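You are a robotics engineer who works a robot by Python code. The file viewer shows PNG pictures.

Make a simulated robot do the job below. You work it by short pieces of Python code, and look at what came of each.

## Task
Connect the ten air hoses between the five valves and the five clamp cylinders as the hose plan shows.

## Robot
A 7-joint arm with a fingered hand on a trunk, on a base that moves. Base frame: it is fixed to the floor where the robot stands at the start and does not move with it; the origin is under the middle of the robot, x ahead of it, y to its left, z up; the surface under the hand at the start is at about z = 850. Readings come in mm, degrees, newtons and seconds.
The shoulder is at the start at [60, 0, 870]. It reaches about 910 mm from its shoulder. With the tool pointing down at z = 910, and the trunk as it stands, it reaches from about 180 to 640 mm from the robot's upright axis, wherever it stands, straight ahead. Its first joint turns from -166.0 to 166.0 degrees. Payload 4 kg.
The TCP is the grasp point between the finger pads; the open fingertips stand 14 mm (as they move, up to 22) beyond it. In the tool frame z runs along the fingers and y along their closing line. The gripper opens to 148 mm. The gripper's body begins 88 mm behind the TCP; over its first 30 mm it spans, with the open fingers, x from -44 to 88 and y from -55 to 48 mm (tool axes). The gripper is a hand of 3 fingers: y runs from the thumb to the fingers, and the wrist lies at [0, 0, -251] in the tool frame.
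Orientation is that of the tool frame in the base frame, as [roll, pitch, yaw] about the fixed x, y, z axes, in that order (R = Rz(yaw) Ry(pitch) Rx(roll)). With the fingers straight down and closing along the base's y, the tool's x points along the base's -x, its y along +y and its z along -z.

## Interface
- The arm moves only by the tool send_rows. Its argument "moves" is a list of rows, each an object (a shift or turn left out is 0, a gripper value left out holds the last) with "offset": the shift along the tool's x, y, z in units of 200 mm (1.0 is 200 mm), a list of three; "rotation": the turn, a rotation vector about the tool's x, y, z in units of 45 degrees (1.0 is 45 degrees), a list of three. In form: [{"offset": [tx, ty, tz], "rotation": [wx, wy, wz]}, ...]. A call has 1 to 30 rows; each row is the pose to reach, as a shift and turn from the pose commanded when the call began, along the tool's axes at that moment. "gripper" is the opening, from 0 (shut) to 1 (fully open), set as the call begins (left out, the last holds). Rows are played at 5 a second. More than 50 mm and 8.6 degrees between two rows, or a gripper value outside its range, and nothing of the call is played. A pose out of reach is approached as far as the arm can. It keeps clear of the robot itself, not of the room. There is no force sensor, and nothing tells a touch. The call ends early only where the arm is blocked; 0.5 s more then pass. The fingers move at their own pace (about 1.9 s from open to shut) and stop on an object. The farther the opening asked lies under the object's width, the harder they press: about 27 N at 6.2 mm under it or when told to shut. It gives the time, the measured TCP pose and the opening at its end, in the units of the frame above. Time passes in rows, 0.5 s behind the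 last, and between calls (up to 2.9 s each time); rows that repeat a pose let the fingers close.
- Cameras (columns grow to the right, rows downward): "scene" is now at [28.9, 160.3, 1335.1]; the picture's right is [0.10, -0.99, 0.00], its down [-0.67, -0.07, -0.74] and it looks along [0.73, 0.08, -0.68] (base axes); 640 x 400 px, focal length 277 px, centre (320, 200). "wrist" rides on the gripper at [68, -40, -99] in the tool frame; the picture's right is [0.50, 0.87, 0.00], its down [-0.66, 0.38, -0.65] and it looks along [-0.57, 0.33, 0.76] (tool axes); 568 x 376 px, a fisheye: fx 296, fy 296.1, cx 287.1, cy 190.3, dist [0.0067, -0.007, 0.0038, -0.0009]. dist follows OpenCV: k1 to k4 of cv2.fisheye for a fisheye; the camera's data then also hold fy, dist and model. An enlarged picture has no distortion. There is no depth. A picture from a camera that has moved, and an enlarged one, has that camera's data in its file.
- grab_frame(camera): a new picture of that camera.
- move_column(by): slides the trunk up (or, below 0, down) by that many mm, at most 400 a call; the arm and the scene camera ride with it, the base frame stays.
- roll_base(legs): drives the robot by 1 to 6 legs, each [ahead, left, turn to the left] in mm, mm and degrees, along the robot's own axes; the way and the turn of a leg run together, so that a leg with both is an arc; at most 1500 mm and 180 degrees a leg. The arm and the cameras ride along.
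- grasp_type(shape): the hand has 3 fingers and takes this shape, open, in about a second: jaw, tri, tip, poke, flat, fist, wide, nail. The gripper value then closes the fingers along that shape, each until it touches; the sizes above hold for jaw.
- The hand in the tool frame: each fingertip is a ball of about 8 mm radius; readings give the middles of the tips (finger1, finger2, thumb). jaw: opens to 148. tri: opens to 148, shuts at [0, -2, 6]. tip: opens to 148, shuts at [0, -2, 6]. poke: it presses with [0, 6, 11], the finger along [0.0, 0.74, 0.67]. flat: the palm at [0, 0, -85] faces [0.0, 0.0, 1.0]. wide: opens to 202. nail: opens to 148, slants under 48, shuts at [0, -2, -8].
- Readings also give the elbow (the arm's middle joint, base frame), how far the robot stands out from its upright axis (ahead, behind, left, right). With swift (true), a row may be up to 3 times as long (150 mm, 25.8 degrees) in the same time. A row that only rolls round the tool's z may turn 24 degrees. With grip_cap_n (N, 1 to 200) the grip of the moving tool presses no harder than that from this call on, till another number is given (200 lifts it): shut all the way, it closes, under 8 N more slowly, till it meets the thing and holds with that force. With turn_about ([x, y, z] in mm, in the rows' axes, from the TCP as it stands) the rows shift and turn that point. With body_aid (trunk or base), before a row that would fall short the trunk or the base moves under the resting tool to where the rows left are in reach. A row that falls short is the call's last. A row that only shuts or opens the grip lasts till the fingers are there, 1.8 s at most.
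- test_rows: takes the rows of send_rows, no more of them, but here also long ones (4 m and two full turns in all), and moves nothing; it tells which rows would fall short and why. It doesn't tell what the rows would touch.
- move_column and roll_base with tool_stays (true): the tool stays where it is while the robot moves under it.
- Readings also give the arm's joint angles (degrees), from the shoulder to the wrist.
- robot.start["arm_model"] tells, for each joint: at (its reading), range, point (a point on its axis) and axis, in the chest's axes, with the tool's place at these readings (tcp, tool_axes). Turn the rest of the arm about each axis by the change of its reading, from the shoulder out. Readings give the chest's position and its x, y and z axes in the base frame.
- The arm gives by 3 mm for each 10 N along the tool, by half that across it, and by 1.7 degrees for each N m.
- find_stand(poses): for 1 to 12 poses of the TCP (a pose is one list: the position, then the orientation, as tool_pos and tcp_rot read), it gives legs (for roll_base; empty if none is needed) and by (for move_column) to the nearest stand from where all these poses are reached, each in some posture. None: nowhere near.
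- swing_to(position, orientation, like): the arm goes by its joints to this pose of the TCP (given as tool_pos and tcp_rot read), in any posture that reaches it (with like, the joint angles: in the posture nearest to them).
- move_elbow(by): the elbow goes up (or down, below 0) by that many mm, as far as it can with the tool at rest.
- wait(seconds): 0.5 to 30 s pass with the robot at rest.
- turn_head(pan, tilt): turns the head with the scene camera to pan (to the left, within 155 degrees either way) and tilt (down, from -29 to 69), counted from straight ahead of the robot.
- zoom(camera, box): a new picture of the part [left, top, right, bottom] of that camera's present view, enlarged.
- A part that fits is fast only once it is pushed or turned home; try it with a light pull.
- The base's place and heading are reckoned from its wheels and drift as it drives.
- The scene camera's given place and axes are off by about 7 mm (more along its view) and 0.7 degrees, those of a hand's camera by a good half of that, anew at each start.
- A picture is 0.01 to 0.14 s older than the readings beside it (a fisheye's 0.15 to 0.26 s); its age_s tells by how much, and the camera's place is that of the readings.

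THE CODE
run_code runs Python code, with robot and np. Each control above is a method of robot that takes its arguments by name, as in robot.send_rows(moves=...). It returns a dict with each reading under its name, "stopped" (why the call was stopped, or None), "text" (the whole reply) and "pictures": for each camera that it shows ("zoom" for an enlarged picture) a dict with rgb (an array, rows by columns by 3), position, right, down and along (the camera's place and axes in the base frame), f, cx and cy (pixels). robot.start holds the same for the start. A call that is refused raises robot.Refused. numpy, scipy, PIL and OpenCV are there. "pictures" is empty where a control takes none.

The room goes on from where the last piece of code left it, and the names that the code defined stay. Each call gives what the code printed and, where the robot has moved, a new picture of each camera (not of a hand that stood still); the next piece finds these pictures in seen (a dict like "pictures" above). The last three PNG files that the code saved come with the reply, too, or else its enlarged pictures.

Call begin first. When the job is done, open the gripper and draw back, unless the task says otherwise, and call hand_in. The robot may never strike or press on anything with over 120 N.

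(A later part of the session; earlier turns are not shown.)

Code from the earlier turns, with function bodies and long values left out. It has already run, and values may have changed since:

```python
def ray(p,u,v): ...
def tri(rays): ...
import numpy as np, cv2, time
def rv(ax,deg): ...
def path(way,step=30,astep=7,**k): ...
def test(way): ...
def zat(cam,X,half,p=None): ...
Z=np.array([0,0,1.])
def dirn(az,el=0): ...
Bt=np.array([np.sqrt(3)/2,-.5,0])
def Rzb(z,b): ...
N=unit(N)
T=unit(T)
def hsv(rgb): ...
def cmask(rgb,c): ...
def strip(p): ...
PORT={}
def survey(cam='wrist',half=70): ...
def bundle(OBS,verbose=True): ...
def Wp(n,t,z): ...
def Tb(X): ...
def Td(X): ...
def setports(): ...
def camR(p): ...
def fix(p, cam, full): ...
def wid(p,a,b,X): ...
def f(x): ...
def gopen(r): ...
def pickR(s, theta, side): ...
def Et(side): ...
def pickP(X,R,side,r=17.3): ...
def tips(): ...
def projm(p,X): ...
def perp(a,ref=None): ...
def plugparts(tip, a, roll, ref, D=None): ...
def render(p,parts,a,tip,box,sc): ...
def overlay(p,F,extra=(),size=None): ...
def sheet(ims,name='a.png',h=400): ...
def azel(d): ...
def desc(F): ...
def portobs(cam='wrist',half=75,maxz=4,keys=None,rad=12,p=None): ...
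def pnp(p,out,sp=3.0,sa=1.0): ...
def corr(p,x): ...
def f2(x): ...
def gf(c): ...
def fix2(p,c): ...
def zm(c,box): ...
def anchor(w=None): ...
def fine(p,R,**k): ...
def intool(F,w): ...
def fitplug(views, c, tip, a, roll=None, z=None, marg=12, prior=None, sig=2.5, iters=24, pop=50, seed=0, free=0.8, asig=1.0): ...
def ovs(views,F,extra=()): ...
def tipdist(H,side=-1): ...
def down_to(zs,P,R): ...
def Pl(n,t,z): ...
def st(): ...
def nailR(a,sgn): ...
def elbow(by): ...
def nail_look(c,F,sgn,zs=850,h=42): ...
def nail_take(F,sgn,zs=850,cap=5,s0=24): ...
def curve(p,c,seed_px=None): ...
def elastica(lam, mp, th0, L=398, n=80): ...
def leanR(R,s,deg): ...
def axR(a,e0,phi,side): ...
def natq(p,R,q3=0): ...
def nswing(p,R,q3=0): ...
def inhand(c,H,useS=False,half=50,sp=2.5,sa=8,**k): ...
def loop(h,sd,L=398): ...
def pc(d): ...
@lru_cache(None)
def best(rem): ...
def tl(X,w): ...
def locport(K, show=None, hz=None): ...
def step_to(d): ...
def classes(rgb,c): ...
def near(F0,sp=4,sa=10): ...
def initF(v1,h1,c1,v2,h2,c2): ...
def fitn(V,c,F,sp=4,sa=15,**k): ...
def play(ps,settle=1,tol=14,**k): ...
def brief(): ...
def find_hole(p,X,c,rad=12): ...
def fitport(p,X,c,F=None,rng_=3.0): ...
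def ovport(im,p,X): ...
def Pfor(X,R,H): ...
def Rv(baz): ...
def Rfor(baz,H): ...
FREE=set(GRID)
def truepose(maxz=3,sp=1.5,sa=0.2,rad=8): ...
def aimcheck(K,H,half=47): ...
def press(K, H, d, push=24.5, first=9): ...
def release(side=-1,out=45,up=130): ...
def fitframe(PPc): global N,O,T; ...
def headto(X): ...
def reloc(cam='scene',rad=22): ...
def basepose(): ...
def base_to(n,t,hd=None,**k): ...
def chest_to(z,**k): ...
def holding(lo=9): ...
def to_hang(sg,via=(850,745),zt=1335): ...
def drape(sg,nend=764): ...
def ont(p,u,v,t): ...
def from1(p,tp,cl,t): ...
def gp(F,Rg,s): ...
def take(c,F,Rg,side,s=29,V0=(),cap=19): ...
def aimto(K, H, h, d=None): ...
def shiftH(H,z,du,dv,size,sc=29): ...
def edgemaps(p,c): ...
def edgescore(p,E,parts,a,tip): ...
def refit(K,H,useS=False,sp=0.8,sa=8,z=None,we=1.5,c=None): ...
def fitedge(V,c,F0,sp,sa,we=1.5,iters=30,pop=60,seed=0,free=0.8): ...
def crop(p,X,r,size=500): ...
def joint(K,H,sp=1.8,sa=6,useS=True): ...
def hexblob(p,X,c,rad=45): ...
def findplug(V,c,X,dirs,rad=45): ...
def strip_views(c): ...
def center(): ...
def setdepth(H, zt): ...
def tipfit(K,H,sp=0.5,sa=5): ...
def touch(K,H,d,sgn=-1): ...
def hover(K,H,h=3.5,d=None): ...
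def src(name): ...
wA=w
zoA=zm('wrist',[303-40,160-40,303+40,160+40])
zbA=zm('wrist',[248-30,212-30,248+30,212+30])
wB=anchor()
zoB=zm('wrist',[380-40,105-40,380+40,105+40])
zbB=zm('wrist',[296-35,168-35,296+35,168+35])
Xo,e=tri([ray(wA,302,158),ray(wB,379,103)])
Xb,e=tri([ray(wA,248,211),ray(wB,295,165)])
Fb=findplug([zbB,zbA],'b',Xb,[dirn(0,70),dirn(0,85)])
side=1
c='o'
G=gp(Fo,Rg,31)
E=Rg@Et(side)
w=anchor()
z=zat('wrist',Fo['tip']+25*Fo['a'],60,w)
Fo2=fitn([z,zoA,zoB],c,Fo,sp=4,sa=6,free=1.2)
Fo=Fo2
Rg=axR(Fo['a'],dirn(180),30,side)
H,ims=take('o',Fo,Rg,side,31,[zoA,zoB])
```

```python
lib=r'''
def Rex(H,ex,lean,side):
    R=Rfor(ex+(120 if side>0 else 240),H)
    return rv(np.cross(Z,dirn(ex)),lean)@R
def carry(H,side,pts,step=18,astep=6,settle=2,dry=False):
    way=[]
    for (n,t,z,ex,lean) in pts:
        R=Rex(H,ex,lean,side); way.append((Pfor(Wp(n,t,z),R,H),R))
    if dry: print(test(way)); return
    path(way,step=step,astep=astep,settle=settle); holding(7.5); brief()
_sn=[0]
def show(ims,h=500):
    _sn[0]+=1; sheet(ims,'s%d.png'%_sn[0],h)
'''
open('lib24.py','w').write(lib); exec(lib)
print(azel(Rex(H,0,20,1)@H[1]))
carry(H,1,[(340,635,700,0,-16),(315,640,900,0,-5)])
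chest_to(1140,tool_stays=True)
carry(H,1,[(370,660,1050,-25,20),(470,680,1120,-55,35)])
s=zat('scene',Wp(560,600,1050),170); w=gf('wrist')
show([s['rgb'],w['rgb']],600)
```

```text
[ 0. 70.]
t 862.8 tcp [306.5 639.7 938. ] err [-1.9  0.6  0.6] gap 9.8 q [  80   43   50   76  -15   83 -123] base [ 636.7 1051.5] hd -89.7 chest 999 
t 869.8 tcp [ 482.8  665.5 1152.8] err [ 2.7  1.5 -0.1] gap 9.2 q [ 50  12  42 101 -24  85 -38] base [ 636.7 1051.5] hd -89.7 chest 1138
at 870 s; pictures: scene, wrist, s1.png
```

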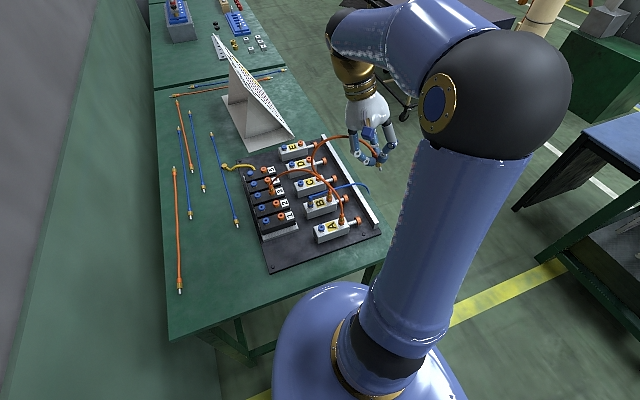

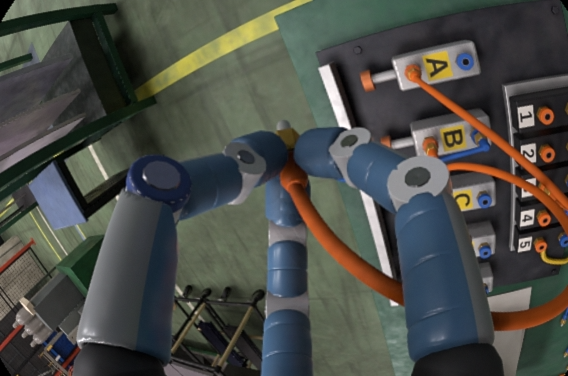

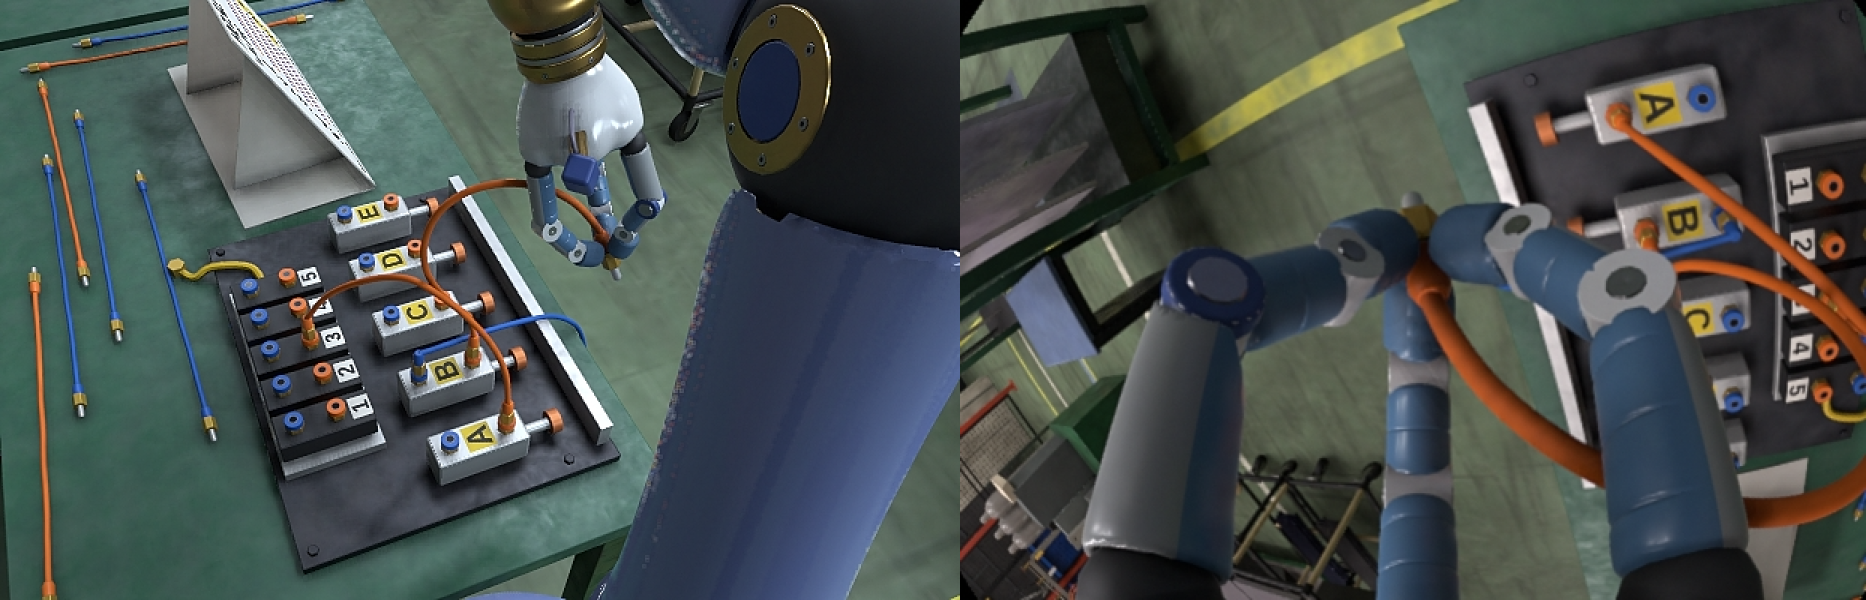

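```python
carry(H,1,[(600,665,1125,-110,35),(705,635,1095,-150,30),(712,585,1010,-165,15)])
s=zat('scene',Wp(640,570,1010),140); w=gf('wrist')
H2,ims=refit('1o',H,useS=True,sp=2,sa=8)
show([s['rgb']]+ims,500)
```

```text
t 874.9 tcp [ 705.3  584.4 1048.7] err [-0.2  0.3  1.2] gap 9.1 q [ 19  19  33 108 -11  58  94] base [ 636.7 1051.5] hd -89.7 chest 1139 
refit tip [ 1.5 -2.  38.6] moved [-0.7  3.8  1. ] turn 8.2 phi 5.8 score 274
at 875 s; pictures: scene, wrist
```

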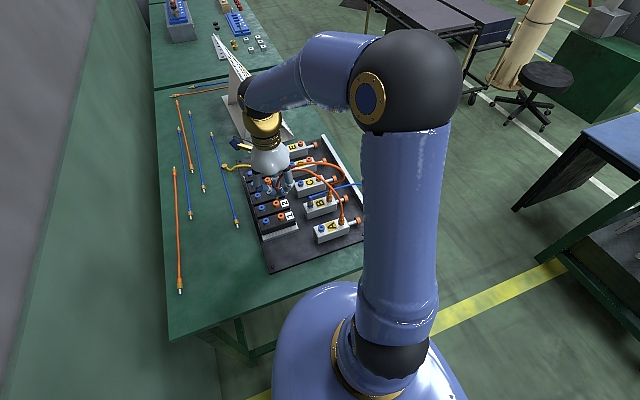

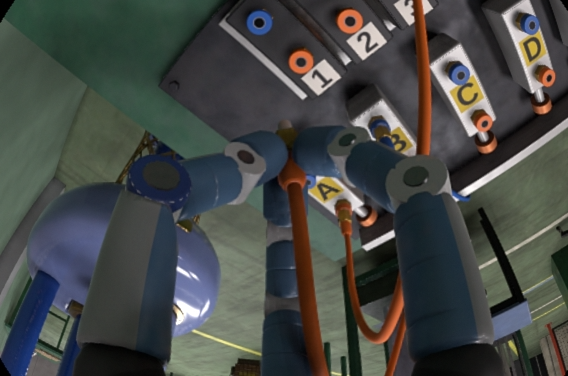

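```python
lib=r'''
def show(ims,h=500):
    ims=[i['rgb'] if isinstance(i,dict) else i for i in ims]
    tot=sum(i.shape[1]/i.shape[0] for i in ims); h=int(min(h,1980/tot))
    _sn[0]+=1; sheet(ims,'s%d.png'%_sn[0],h)
'''
open('lib24.py','a').write(lib); exec(lib)
show([s]+ims)
H=H2; K='1o'
carry(H,1,[(705,573,950,-165,0),(704.6,572.3,930,-165,0)],step=10)
H,ims=refit(K,H,useS=True,sp=1.5,sa=6)
d,im,z,Ft=aimcheck(K,H)
show(ims+[im])
```

```text
t 877.2 tcp [708.9 572.6 967.8] err [ 2.7 -1.2 -0.8] gap 9.1 q [  9  27  26 112 -24  46 107] base [ 636.7 1051.5] hd -89.7 chest 1139 
refit tip [ 0.3  0.1 36.9] moved [-1.1  2.1 -1.7] turn 1.3 phi 5.3 score 176
aim 1o ports 2 pnp [-1.5 -1.8  1.3] ring shift [0.1 0. ] (220) tip-hole [ 0.1 -2.8 16.2] tilt 1.4
at 877 s; pictures: scene, wrist, s3.png, s4.png
```

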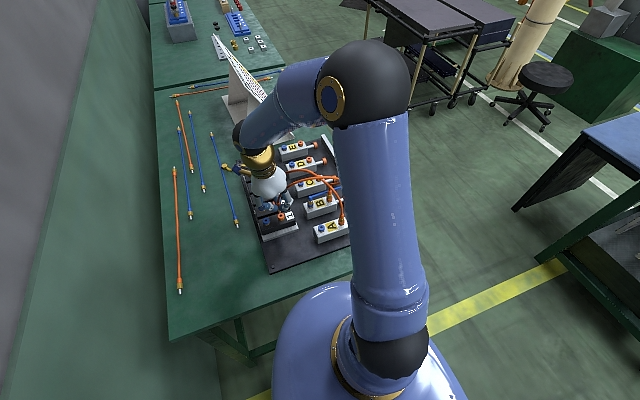

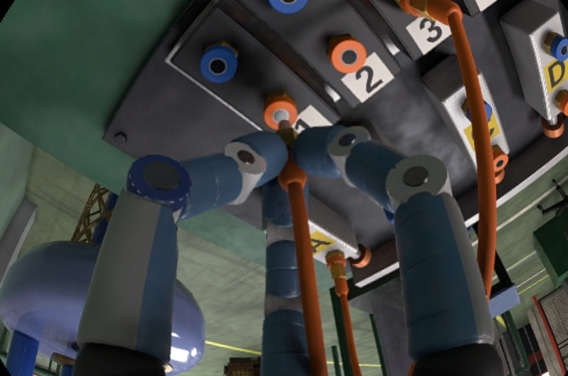

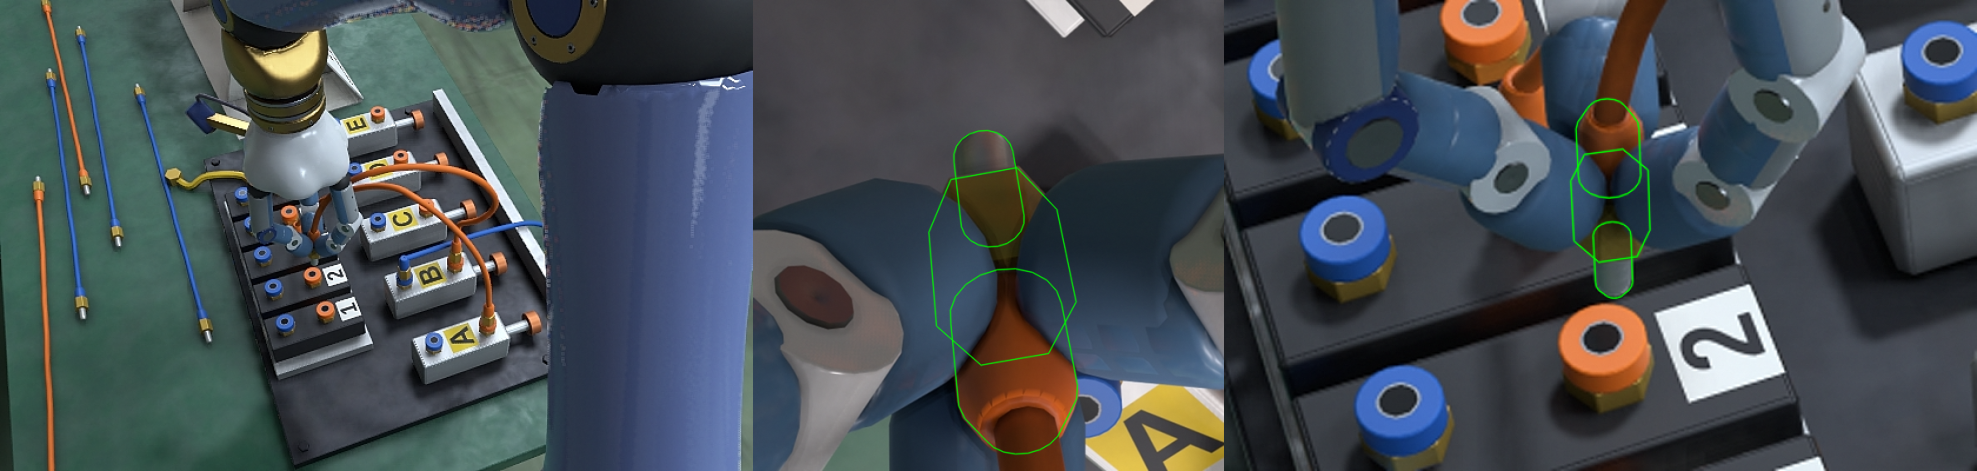

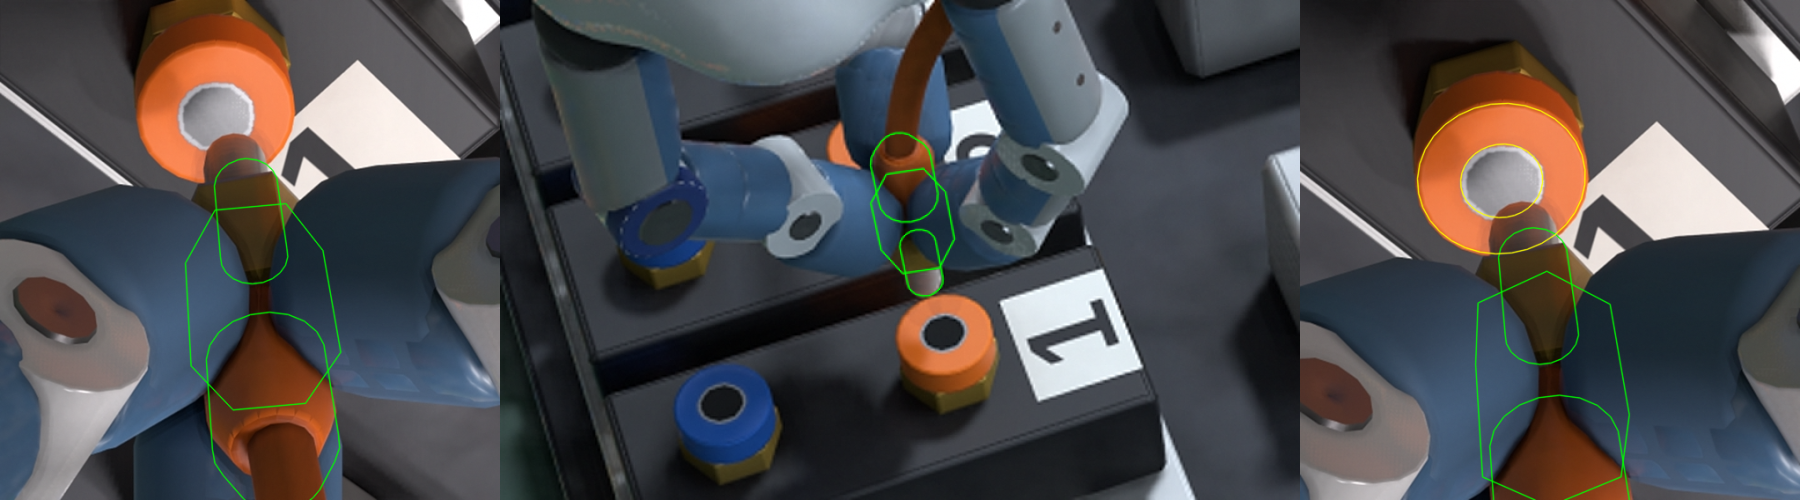

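```python
H=H2
aimto(K,H,9); d,im0,z,Ft=aimcheck(K,H)
H=touch(K,H,d)
lib=r'''
def hover2(K,H,h=3.5,d=None):
    aimto(K,H,h,d); d,im,z,Ft=aimcheck(K,H)
    zs=zat('scene',PORT[K]+14*Z,20); cs=crop(zs,PORT[K]+14*Z,150,500); Xs,s2=fitport(cs,PORT[K],K[1],Ft,rng_=3.0)
    if s2>90: cs['position']=cs['position']-(Xs-PORT[K])
    return d,[im,ovport(overlay(cs,dict(tip=PORT[K]+d,a=Ft['a'])),cs,PORT[K])]
'''
open('lib24.py','a').write(lib); exec(lib)
d,ims=hover2(K,H)
show([im0]+ims,600)
```

```text
aim 1o ports 2 pnp [-1.5 -1.8  1.3] ring shift [ 0.  -0.1] (217) tip-hole [ 2.4 -3.2 14.3] tilt 0.3
aim 1o ports 2 pnp [-0.6 -2.1 -0.1] ring shift [0.1 0. ] (222) tip-hole [-1.5 -1.4  8.7] tilt 0.2
touch at -2 give 2.6 ports 1 tip in tool [ 1.5 -2.  38.6] -> [ 1.3 -1.9 38.9]
aim 1o ports 2 pnp [ 0.7 -0.8 -1.4] ring shift [ 0.  -0.1] (222) tip-hole [3.8 6.3 4.6] tilt 2.4
aim 1o ports 2 pnp [-0.8 -1.9  0.5] ring shift [-0.1 -0. ] (217) tip-hole [-0.1 -0.3  5.3] tilt 0.1
at 883 s; pictures: scene, wrist, s5.png
```

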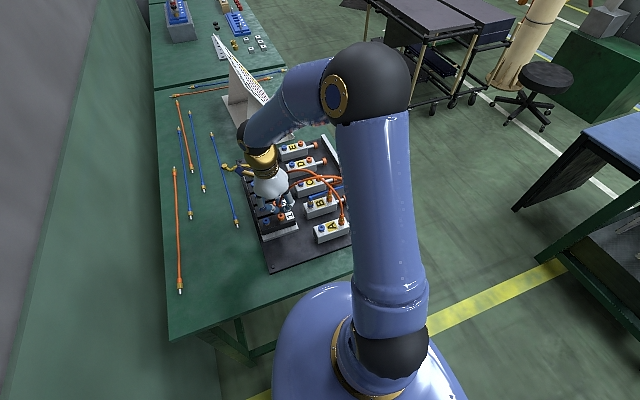

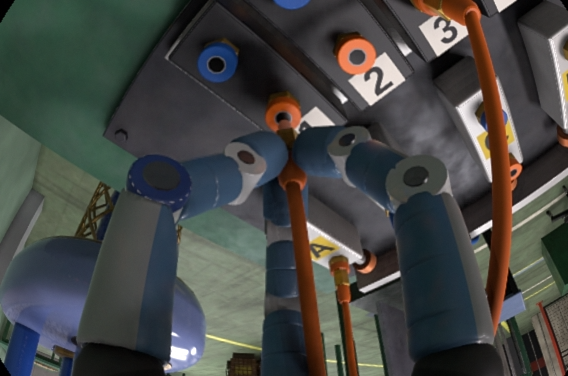

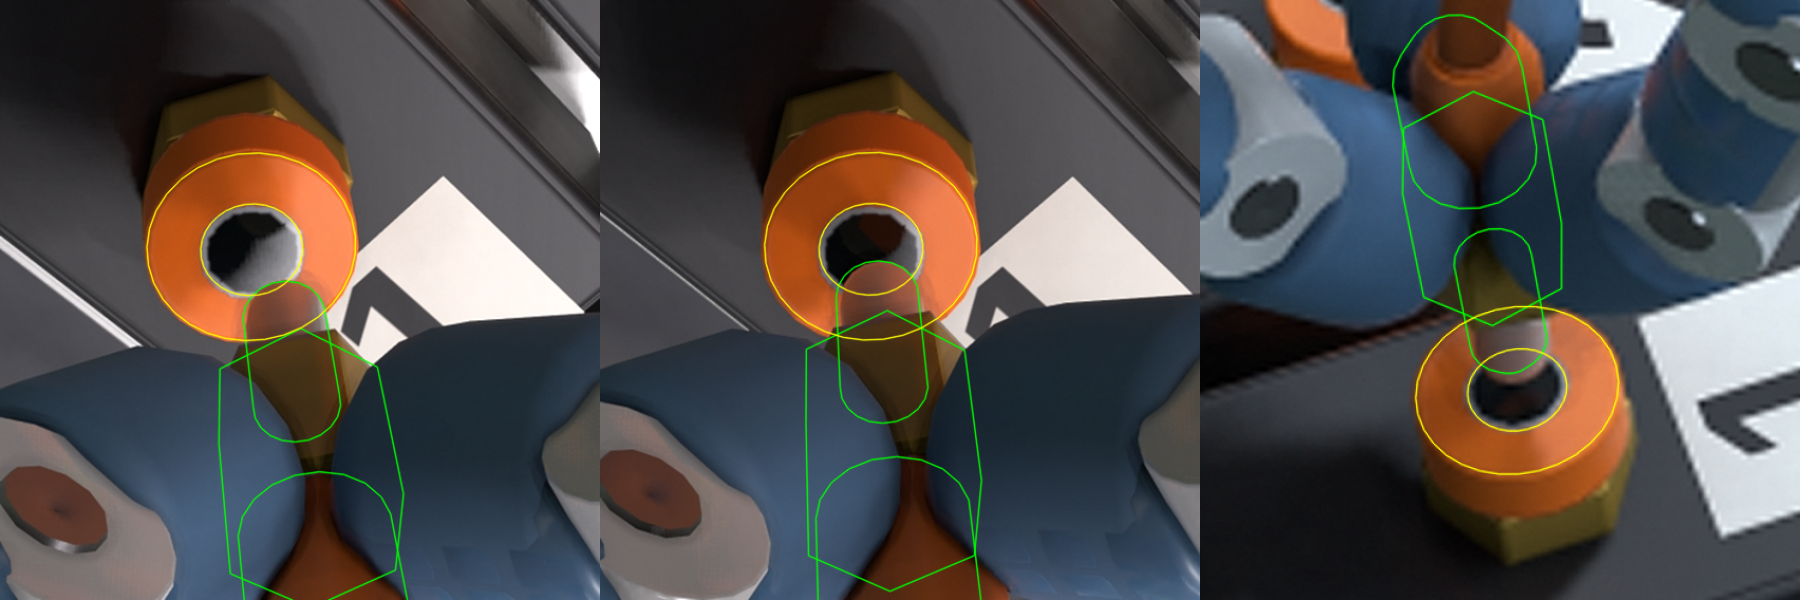

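```python
ok,im=press(K,H,d+np.array(-0.3*N+0.3*T-0.7*Z)); print(ok)
show(im+[zat('scene',PORT[K]+20*Z,30)])
```

```text
cmd 5 reached 3.7 lateral [ 1.1 -0.5] gap 9.1
  cmd 12 reached 8.7 lateral [0.6 0.2] gap 9.2
  cmd 18 reached 15.1 lateral [0.1 0.3] gap 9.3
  cmd 24 reached 15.5 lateral [ 1.5 -0. ] gap 9.9
  cmd 10 reached 13.1 lateral [-0.1  0.2] gap 8.4
True
at 891 s; pictures: scene, wrist, s6.png
```

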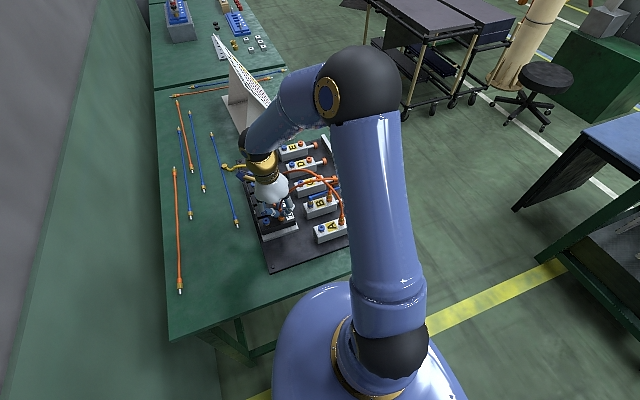

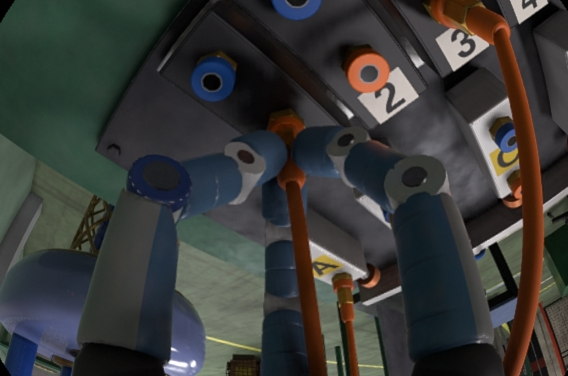

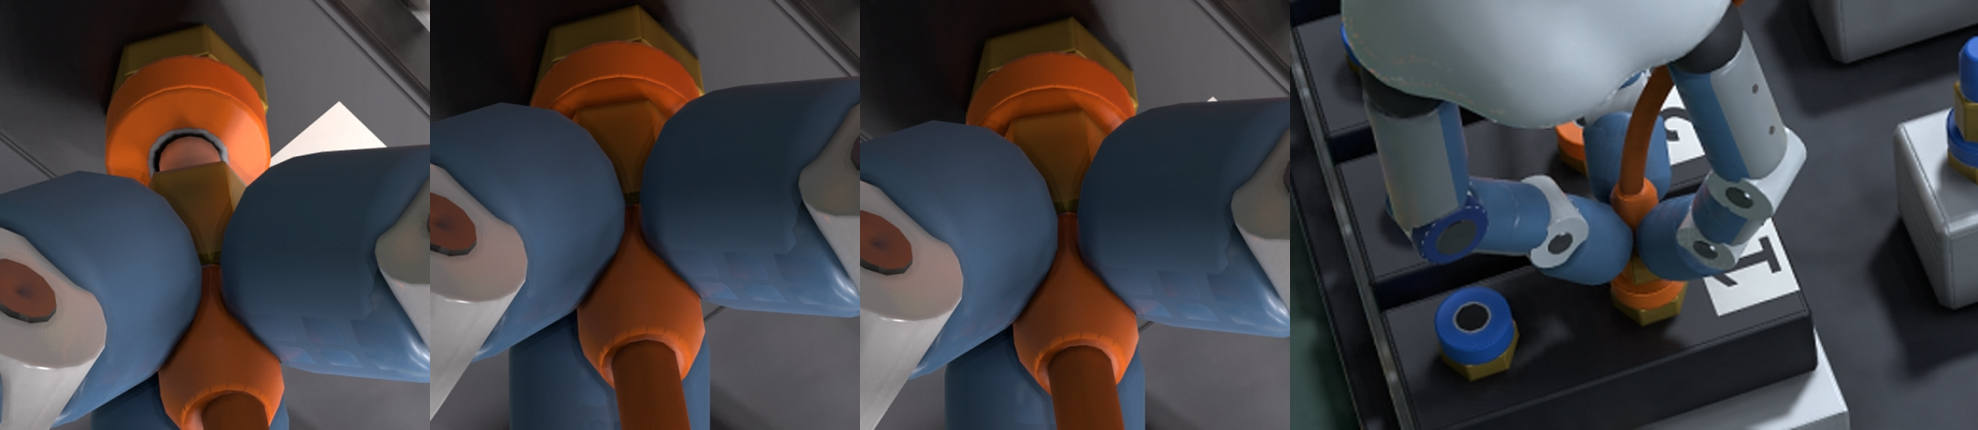

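```python
FREE.discard('1o')
release(1,out=60,up=170)
s=zat('scene',Wp(640,570,980),110); z=zat('scene',PORT['1o']+15*Z,25)
show([s,z],600)
```

```text
at 897 s; pictures: scene, wrist, s7.png
```

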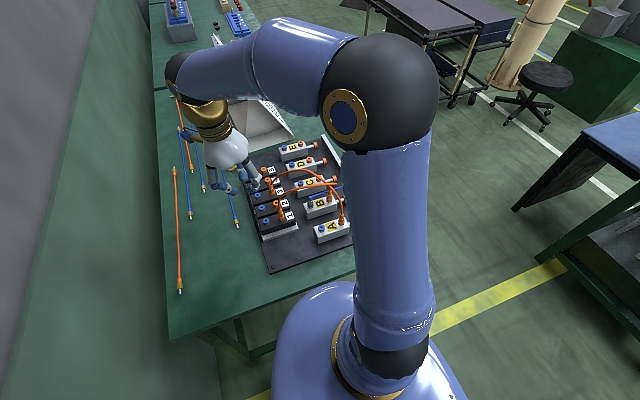

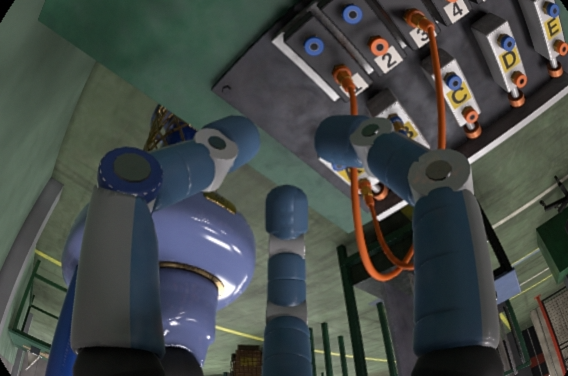

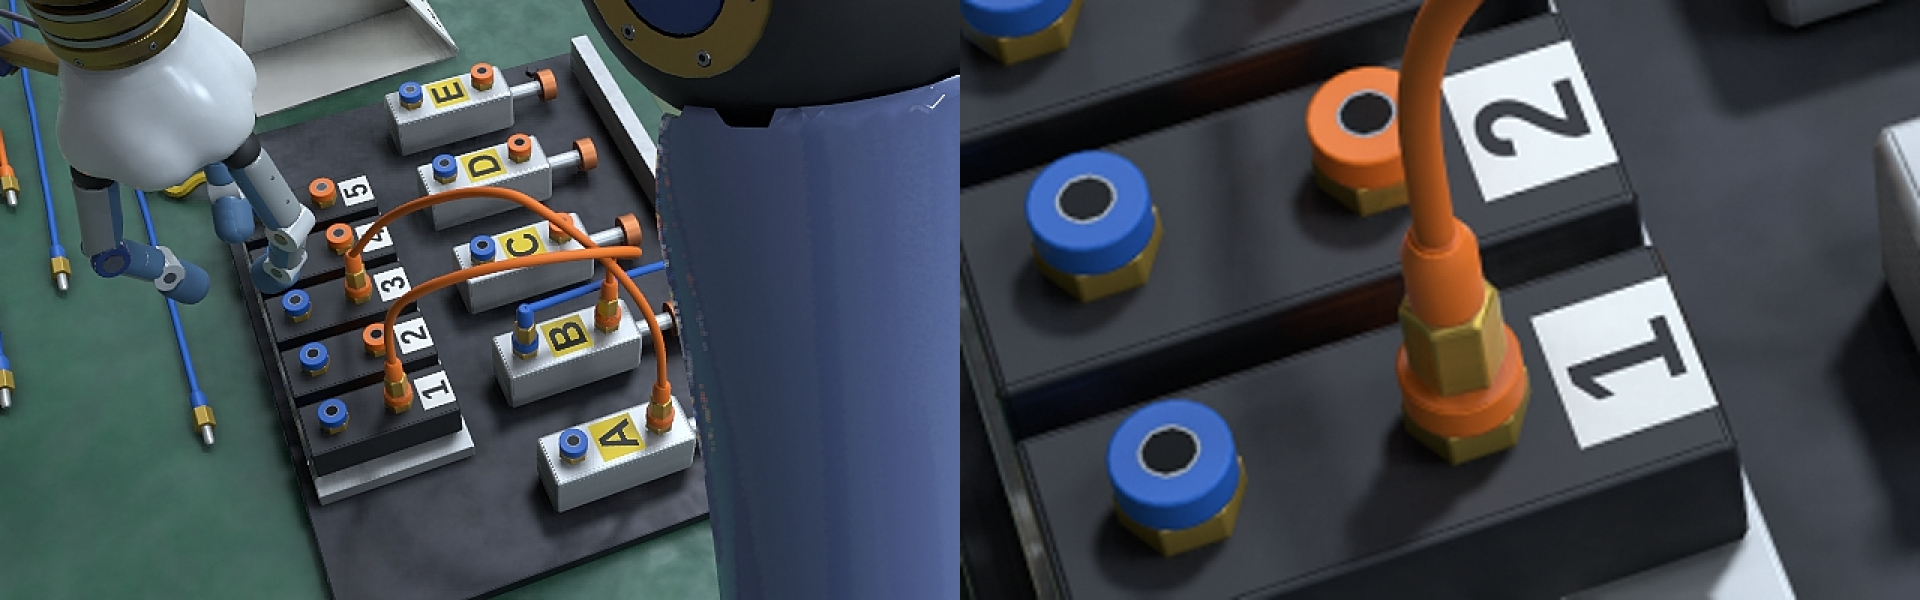

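```python
side=-1; c='b'
Rg=axR(Fb['a'],dirn(180),30,side); print(azel(Rg@Bt),azel(-Rg[:,2]))
G=gp(Fb,Rg,30); E=Rg@Et(side)
path([(Wp(770,620,1200),None),(Wp(500,600,1220),Rv(-70)),(Wp(290,540,1100),Rv(-110))],step=30)
chest_to(1000,tool_stays=True)
path([(Wp(270,520,830),Rg),(G+45*E-40*Rg[:,2],Rg)],step=22,settle=2); w=anchor(); brief()
z=zat('wrist',Fb['tip']+25*Fb['a'],60,w)
Fb2=fitn([z,zbB,zbA],c,Fb,sp=4,sa=6,free=1.2)
show([w]+ovs([z,zbB,zbA],Fb2),450)
```

```text
[-118.2  -10.3] [179.3  68.5]
t 910.0 tcp [297.3 518.9 716.3] err [-0.3  0.2  0.7] gap 25.4 q [ 46  75   8  42   8  78 105] base [ 636.7 1051.5] hd -89.7 chest 1010 
tip [349.  520.1 662.9] hosedir az,el [ 0.7 81.8] score 631
at 910 s; pictures: scene, wrist, s8.png
```

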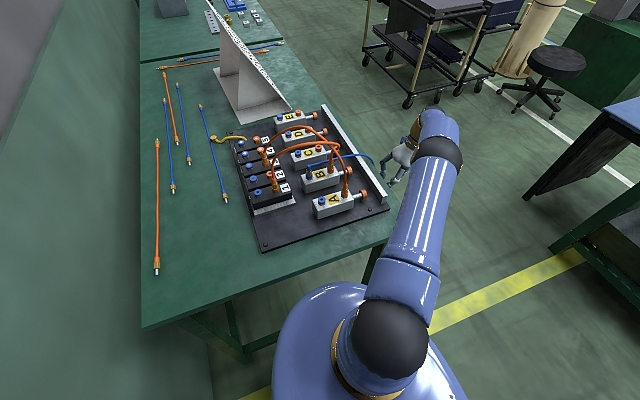

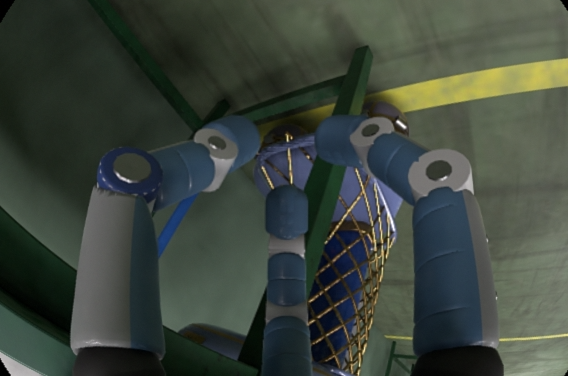

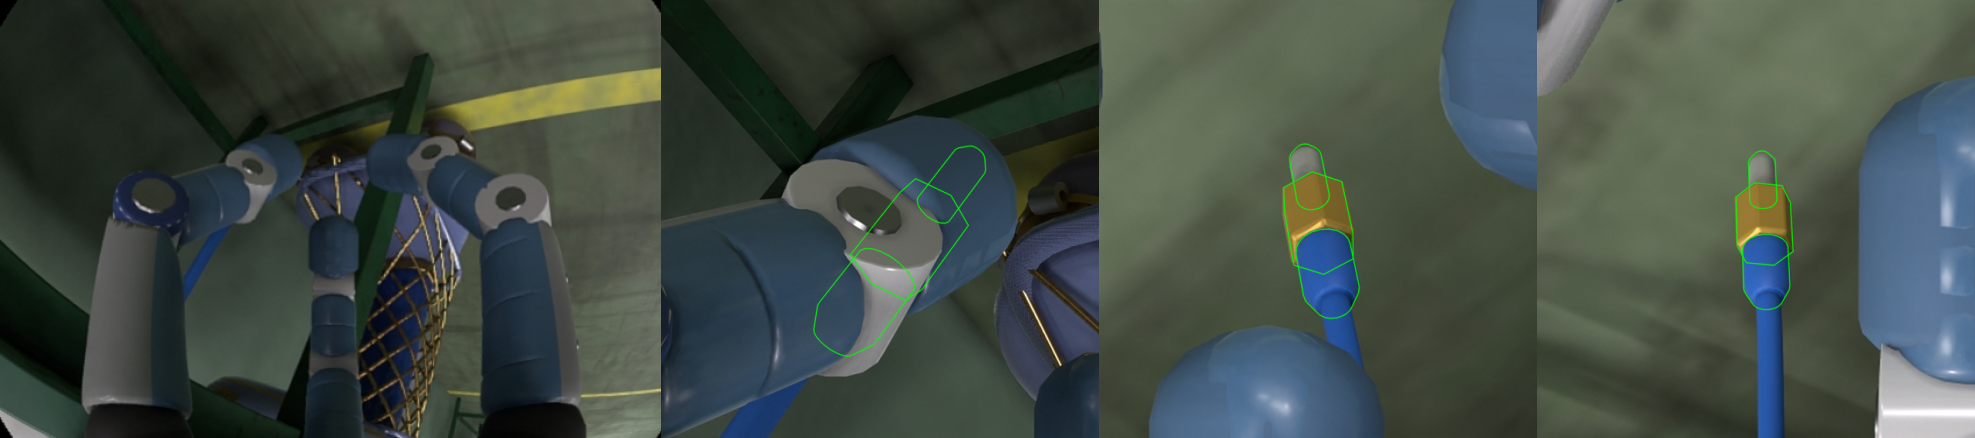

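```python
H,ims=take('b',Fb,Rg,side,30,[zbB,zbA])
brief()
show(ims,500)
```

```text
tip [351.1 516.1 659.6] hosedir az,el [ 6. 82.] score 1100
gap 22.8 r [20.3 21.2 20.3] z [6.5 6.9 6.6] tcp [353.9 518.9 696.5] err [-0.2  2.4  1.2]
gap 9.0 r [10.9 11.7 11.5] z [4.9 5.2 5.6] tcp [353.7 519.  696.5] err [-0.4  2.4  1.2]
tip [357.9 519.7 661. ] hosedir az,el [-174.1   86.6] score 188 | in tool [ 7.5  5.2 34.6] [-0.266, -0.162, -0.95] phi 18.1
s [27.7 32.5 32.2] up [11.  -5.  -4.8] lat [ -0.4   9.6 -10.7] d [11.  10.8 11.7]
t 916.5 tcp [353.4 519.5 696.4] err [-0.6  3.   1.1] gap 9.0 q [ 43  68   9  60   9  66 106] base [ 636.7 1051.5] hd -89.7 chest 1010
at 917 s; pictures: scene, wrist, s9.png
```

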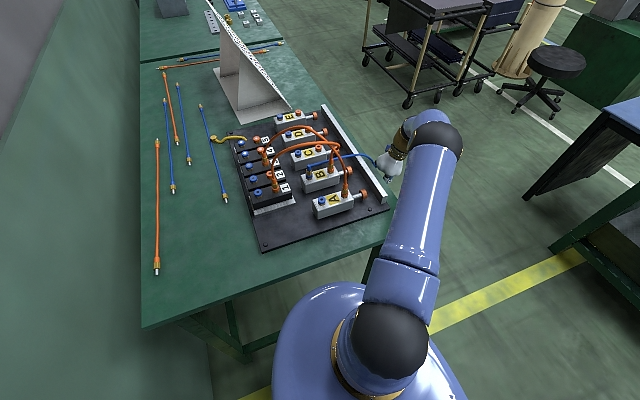

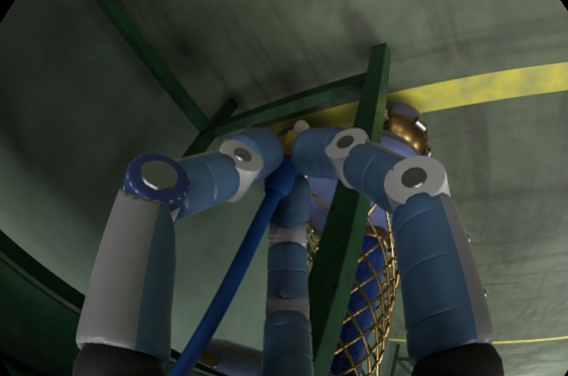

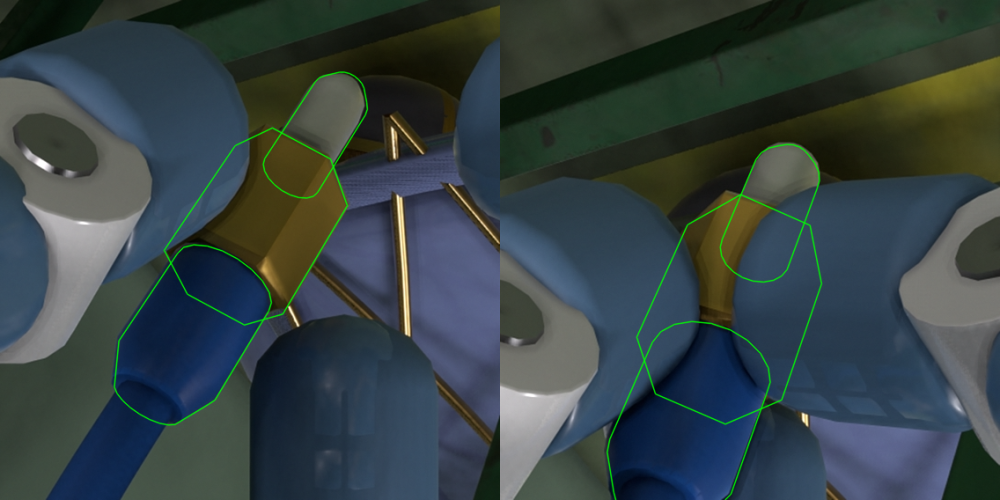

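```python
carry(H,-1,[(340,520,720,0,-5),(335,510,900,5,0)])
chest_to(1140,tool_stays=True)
carry(H,-1,[(410,480,1050,25,20),(520,455,1120,55,35)])
s1=zat('scene',Wp(580,520,1050),150)
carry(H,-1,[(650,455,1125,110,35)])
s2=zat('scene',Wp(620,520,1050),150)
show([s1,s2],600)
```

```text
t 920.0 tcp [328.8 512.1 935.9] err [-4.1  2.8  0.2] gap 9.0 q [ 42  54   8  43   7  95 109] base [ 636.7 1051.5] hd -89.7 chest 1009 
t 927.5 tcp [ 528.1  469.5 1150.7] err [-3.1 -0.6  0.2] gap 9.3 q [ 21  20  16  87 -14  59  94] base [ 636.7 1051.5] hd -89.7 chest 1139 
t 930.4 tcp [ 644.9  469.3 1159.6] err [ 0.8 -3.5  4.1] gap 9.4 q [26 18 30 89 -4 59 43] base [ 636.7 1051.5] hd -89.7 chest 1139
at 931 s; pictures: scene, wrist, s10.png
```

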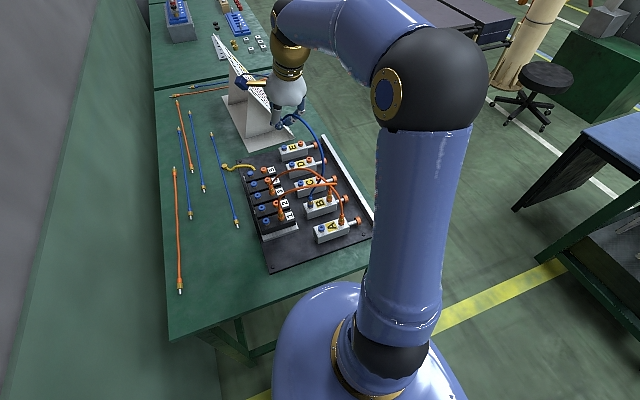

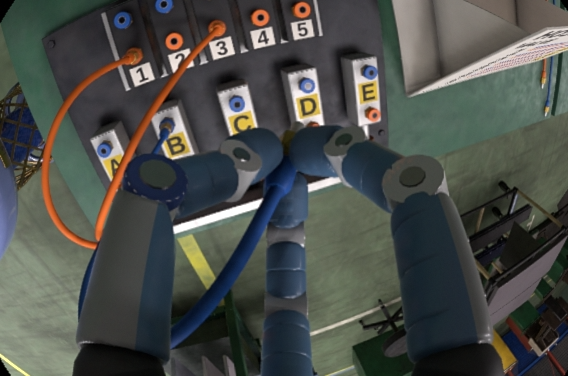

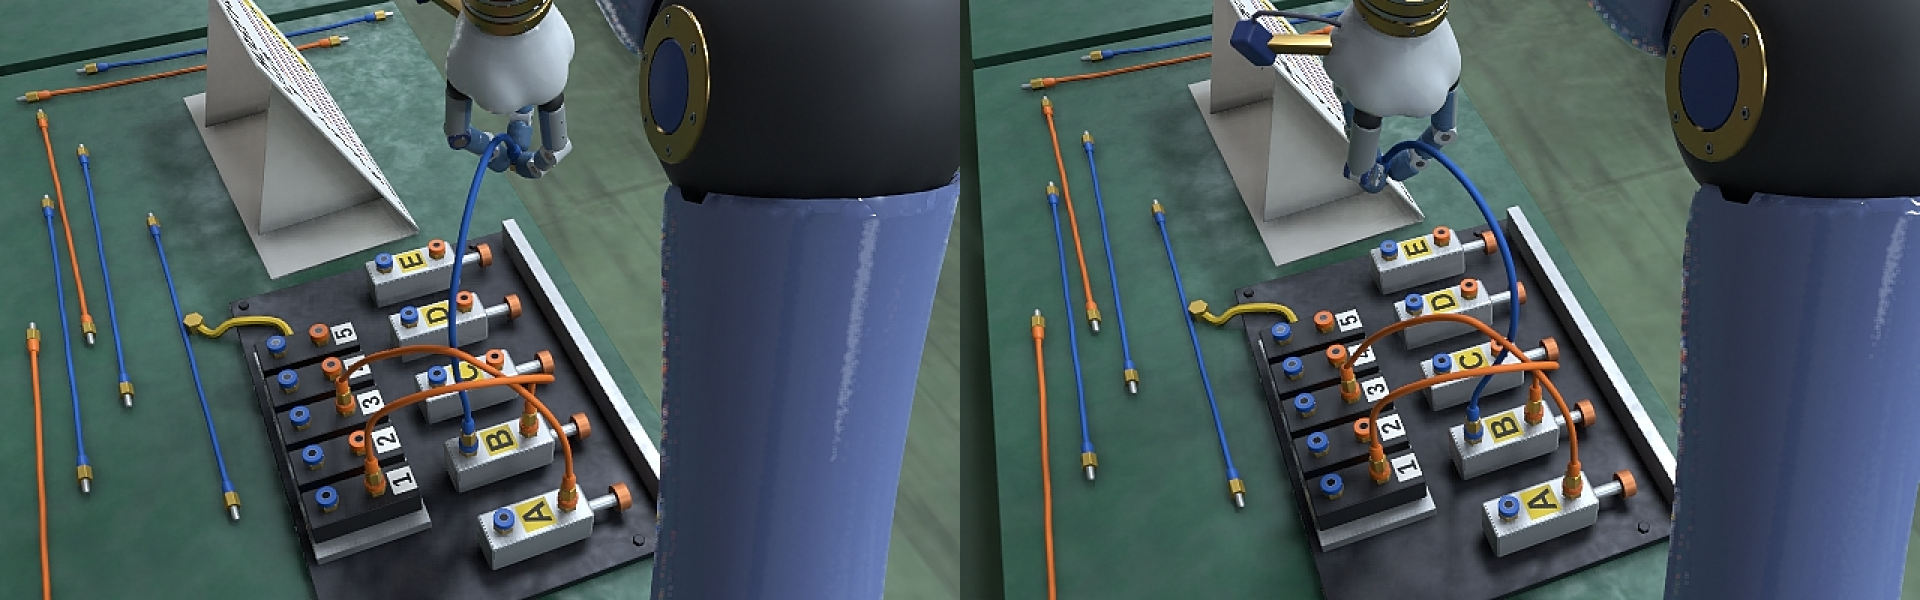

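```python
K='1b'
carry(H,-1,[(755,520,1095,155,30),(757,572,1010,172,15),(750,572.3,960,172,0)])
s=zat('scene',Wp(660,560,1000),130)
H2,ims=refit(K,H,useS=True,sp=1.5,sa=7)
show([s]+ims,500)
```

```text
t 935.1 tcp [752.9 569.9 998.1] err [ 0.7 -2.6  2.4] gap 9.1 q [  2  34  34 100 -35  68  26] base [ 636.7 1051.5] hd -89.7 chest 1140 
refit tip [ 5.1  3.3 36.8] moved [-2.4 -1.9  2.2] turn 5.2 phi 13.0 score 108
at 935 s; pictures: scene, wrist, s11.png
```

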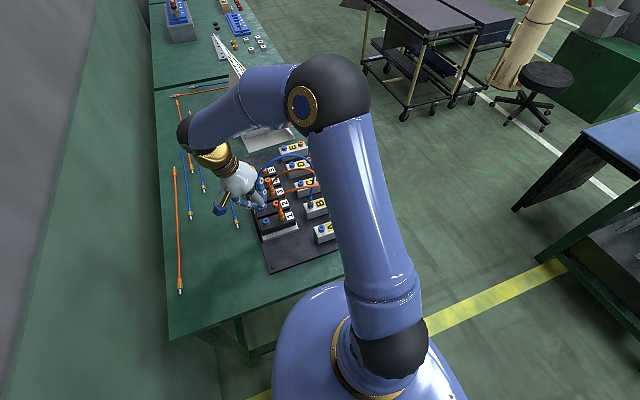

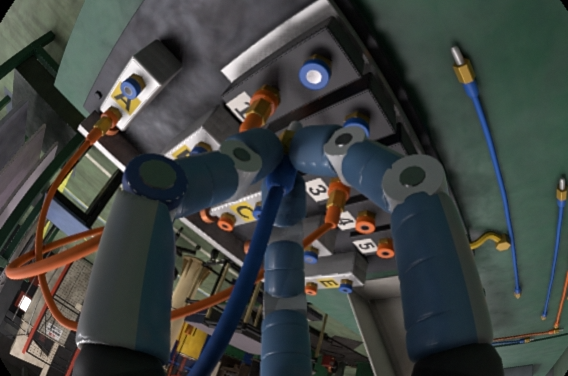

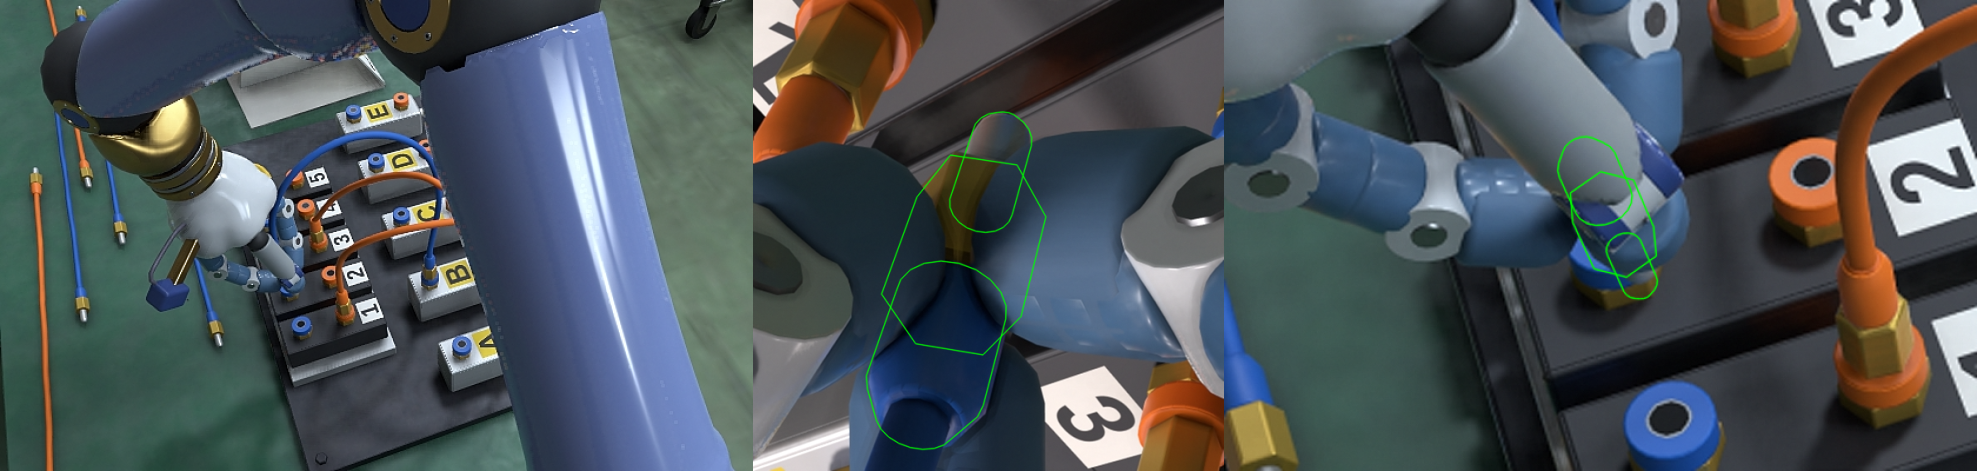

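```python
lib=r'''
def lineup(K,H,dz=1.5,ex=None,side=None):
    H=setdepth(H,H[0][2]+dz)
    if ex is not None: carry(H,side,[tuple(Tb(PORT[K])[:2])+(932,ex,0)],step=10)
    aimto(K,H,9); d,im0,z,Ft=aimcheck(K,H)
    H=touch(K,H,d)
    d,ims=hover2(K,H)
    return H,d,[im0]+ims
'''
open('lib24.py','a').write(lib); exec(lib)
H,d,ims=lineup(K,H2,1.0,172,-1)
show(ims,600)
```

```text
t 936.6 tcp [751.5 569.1 972.6] err [ 0.8 -2.5  2.3] gap 9.4 q [  7  35  35 103 -32  60  22] base [ 636.7 1051.5] hd -89.7 chest 1140 
aim 1b ports 2 pnp [-0.2 -1.3 -0.2] ring shift [0.3 0.3] (202) tip-hole [ 0.9 -4.6 18.7] tilt 0.4
aim 1b ports 2 pnp [-1.5 -1.9 -1.1] ring shift [ 0.  -0.1] (176) tip-hole [-1.  -0.3  7.4] tilt 0.3
touch at -4.5 give 2.0 ports 0 tip in tool [ 4.6  3.6 37.8] -> [ 4.8  3.5 37.4]
aim 1b ports 0 pnp [0. 0. 0.] ring shift [1.7 1.7] (150) tip-hole [-6.1  4.8  3.2] tilt 1.4
aim 1b ports 2 pnp [-0.7 -2.5 -0.2] ring shift [-0.   0.1] (159) tip-hole [0.  0.4 3.3] tilt 0.1
at 946 s; pictures: scene, wrist, s12.png
```

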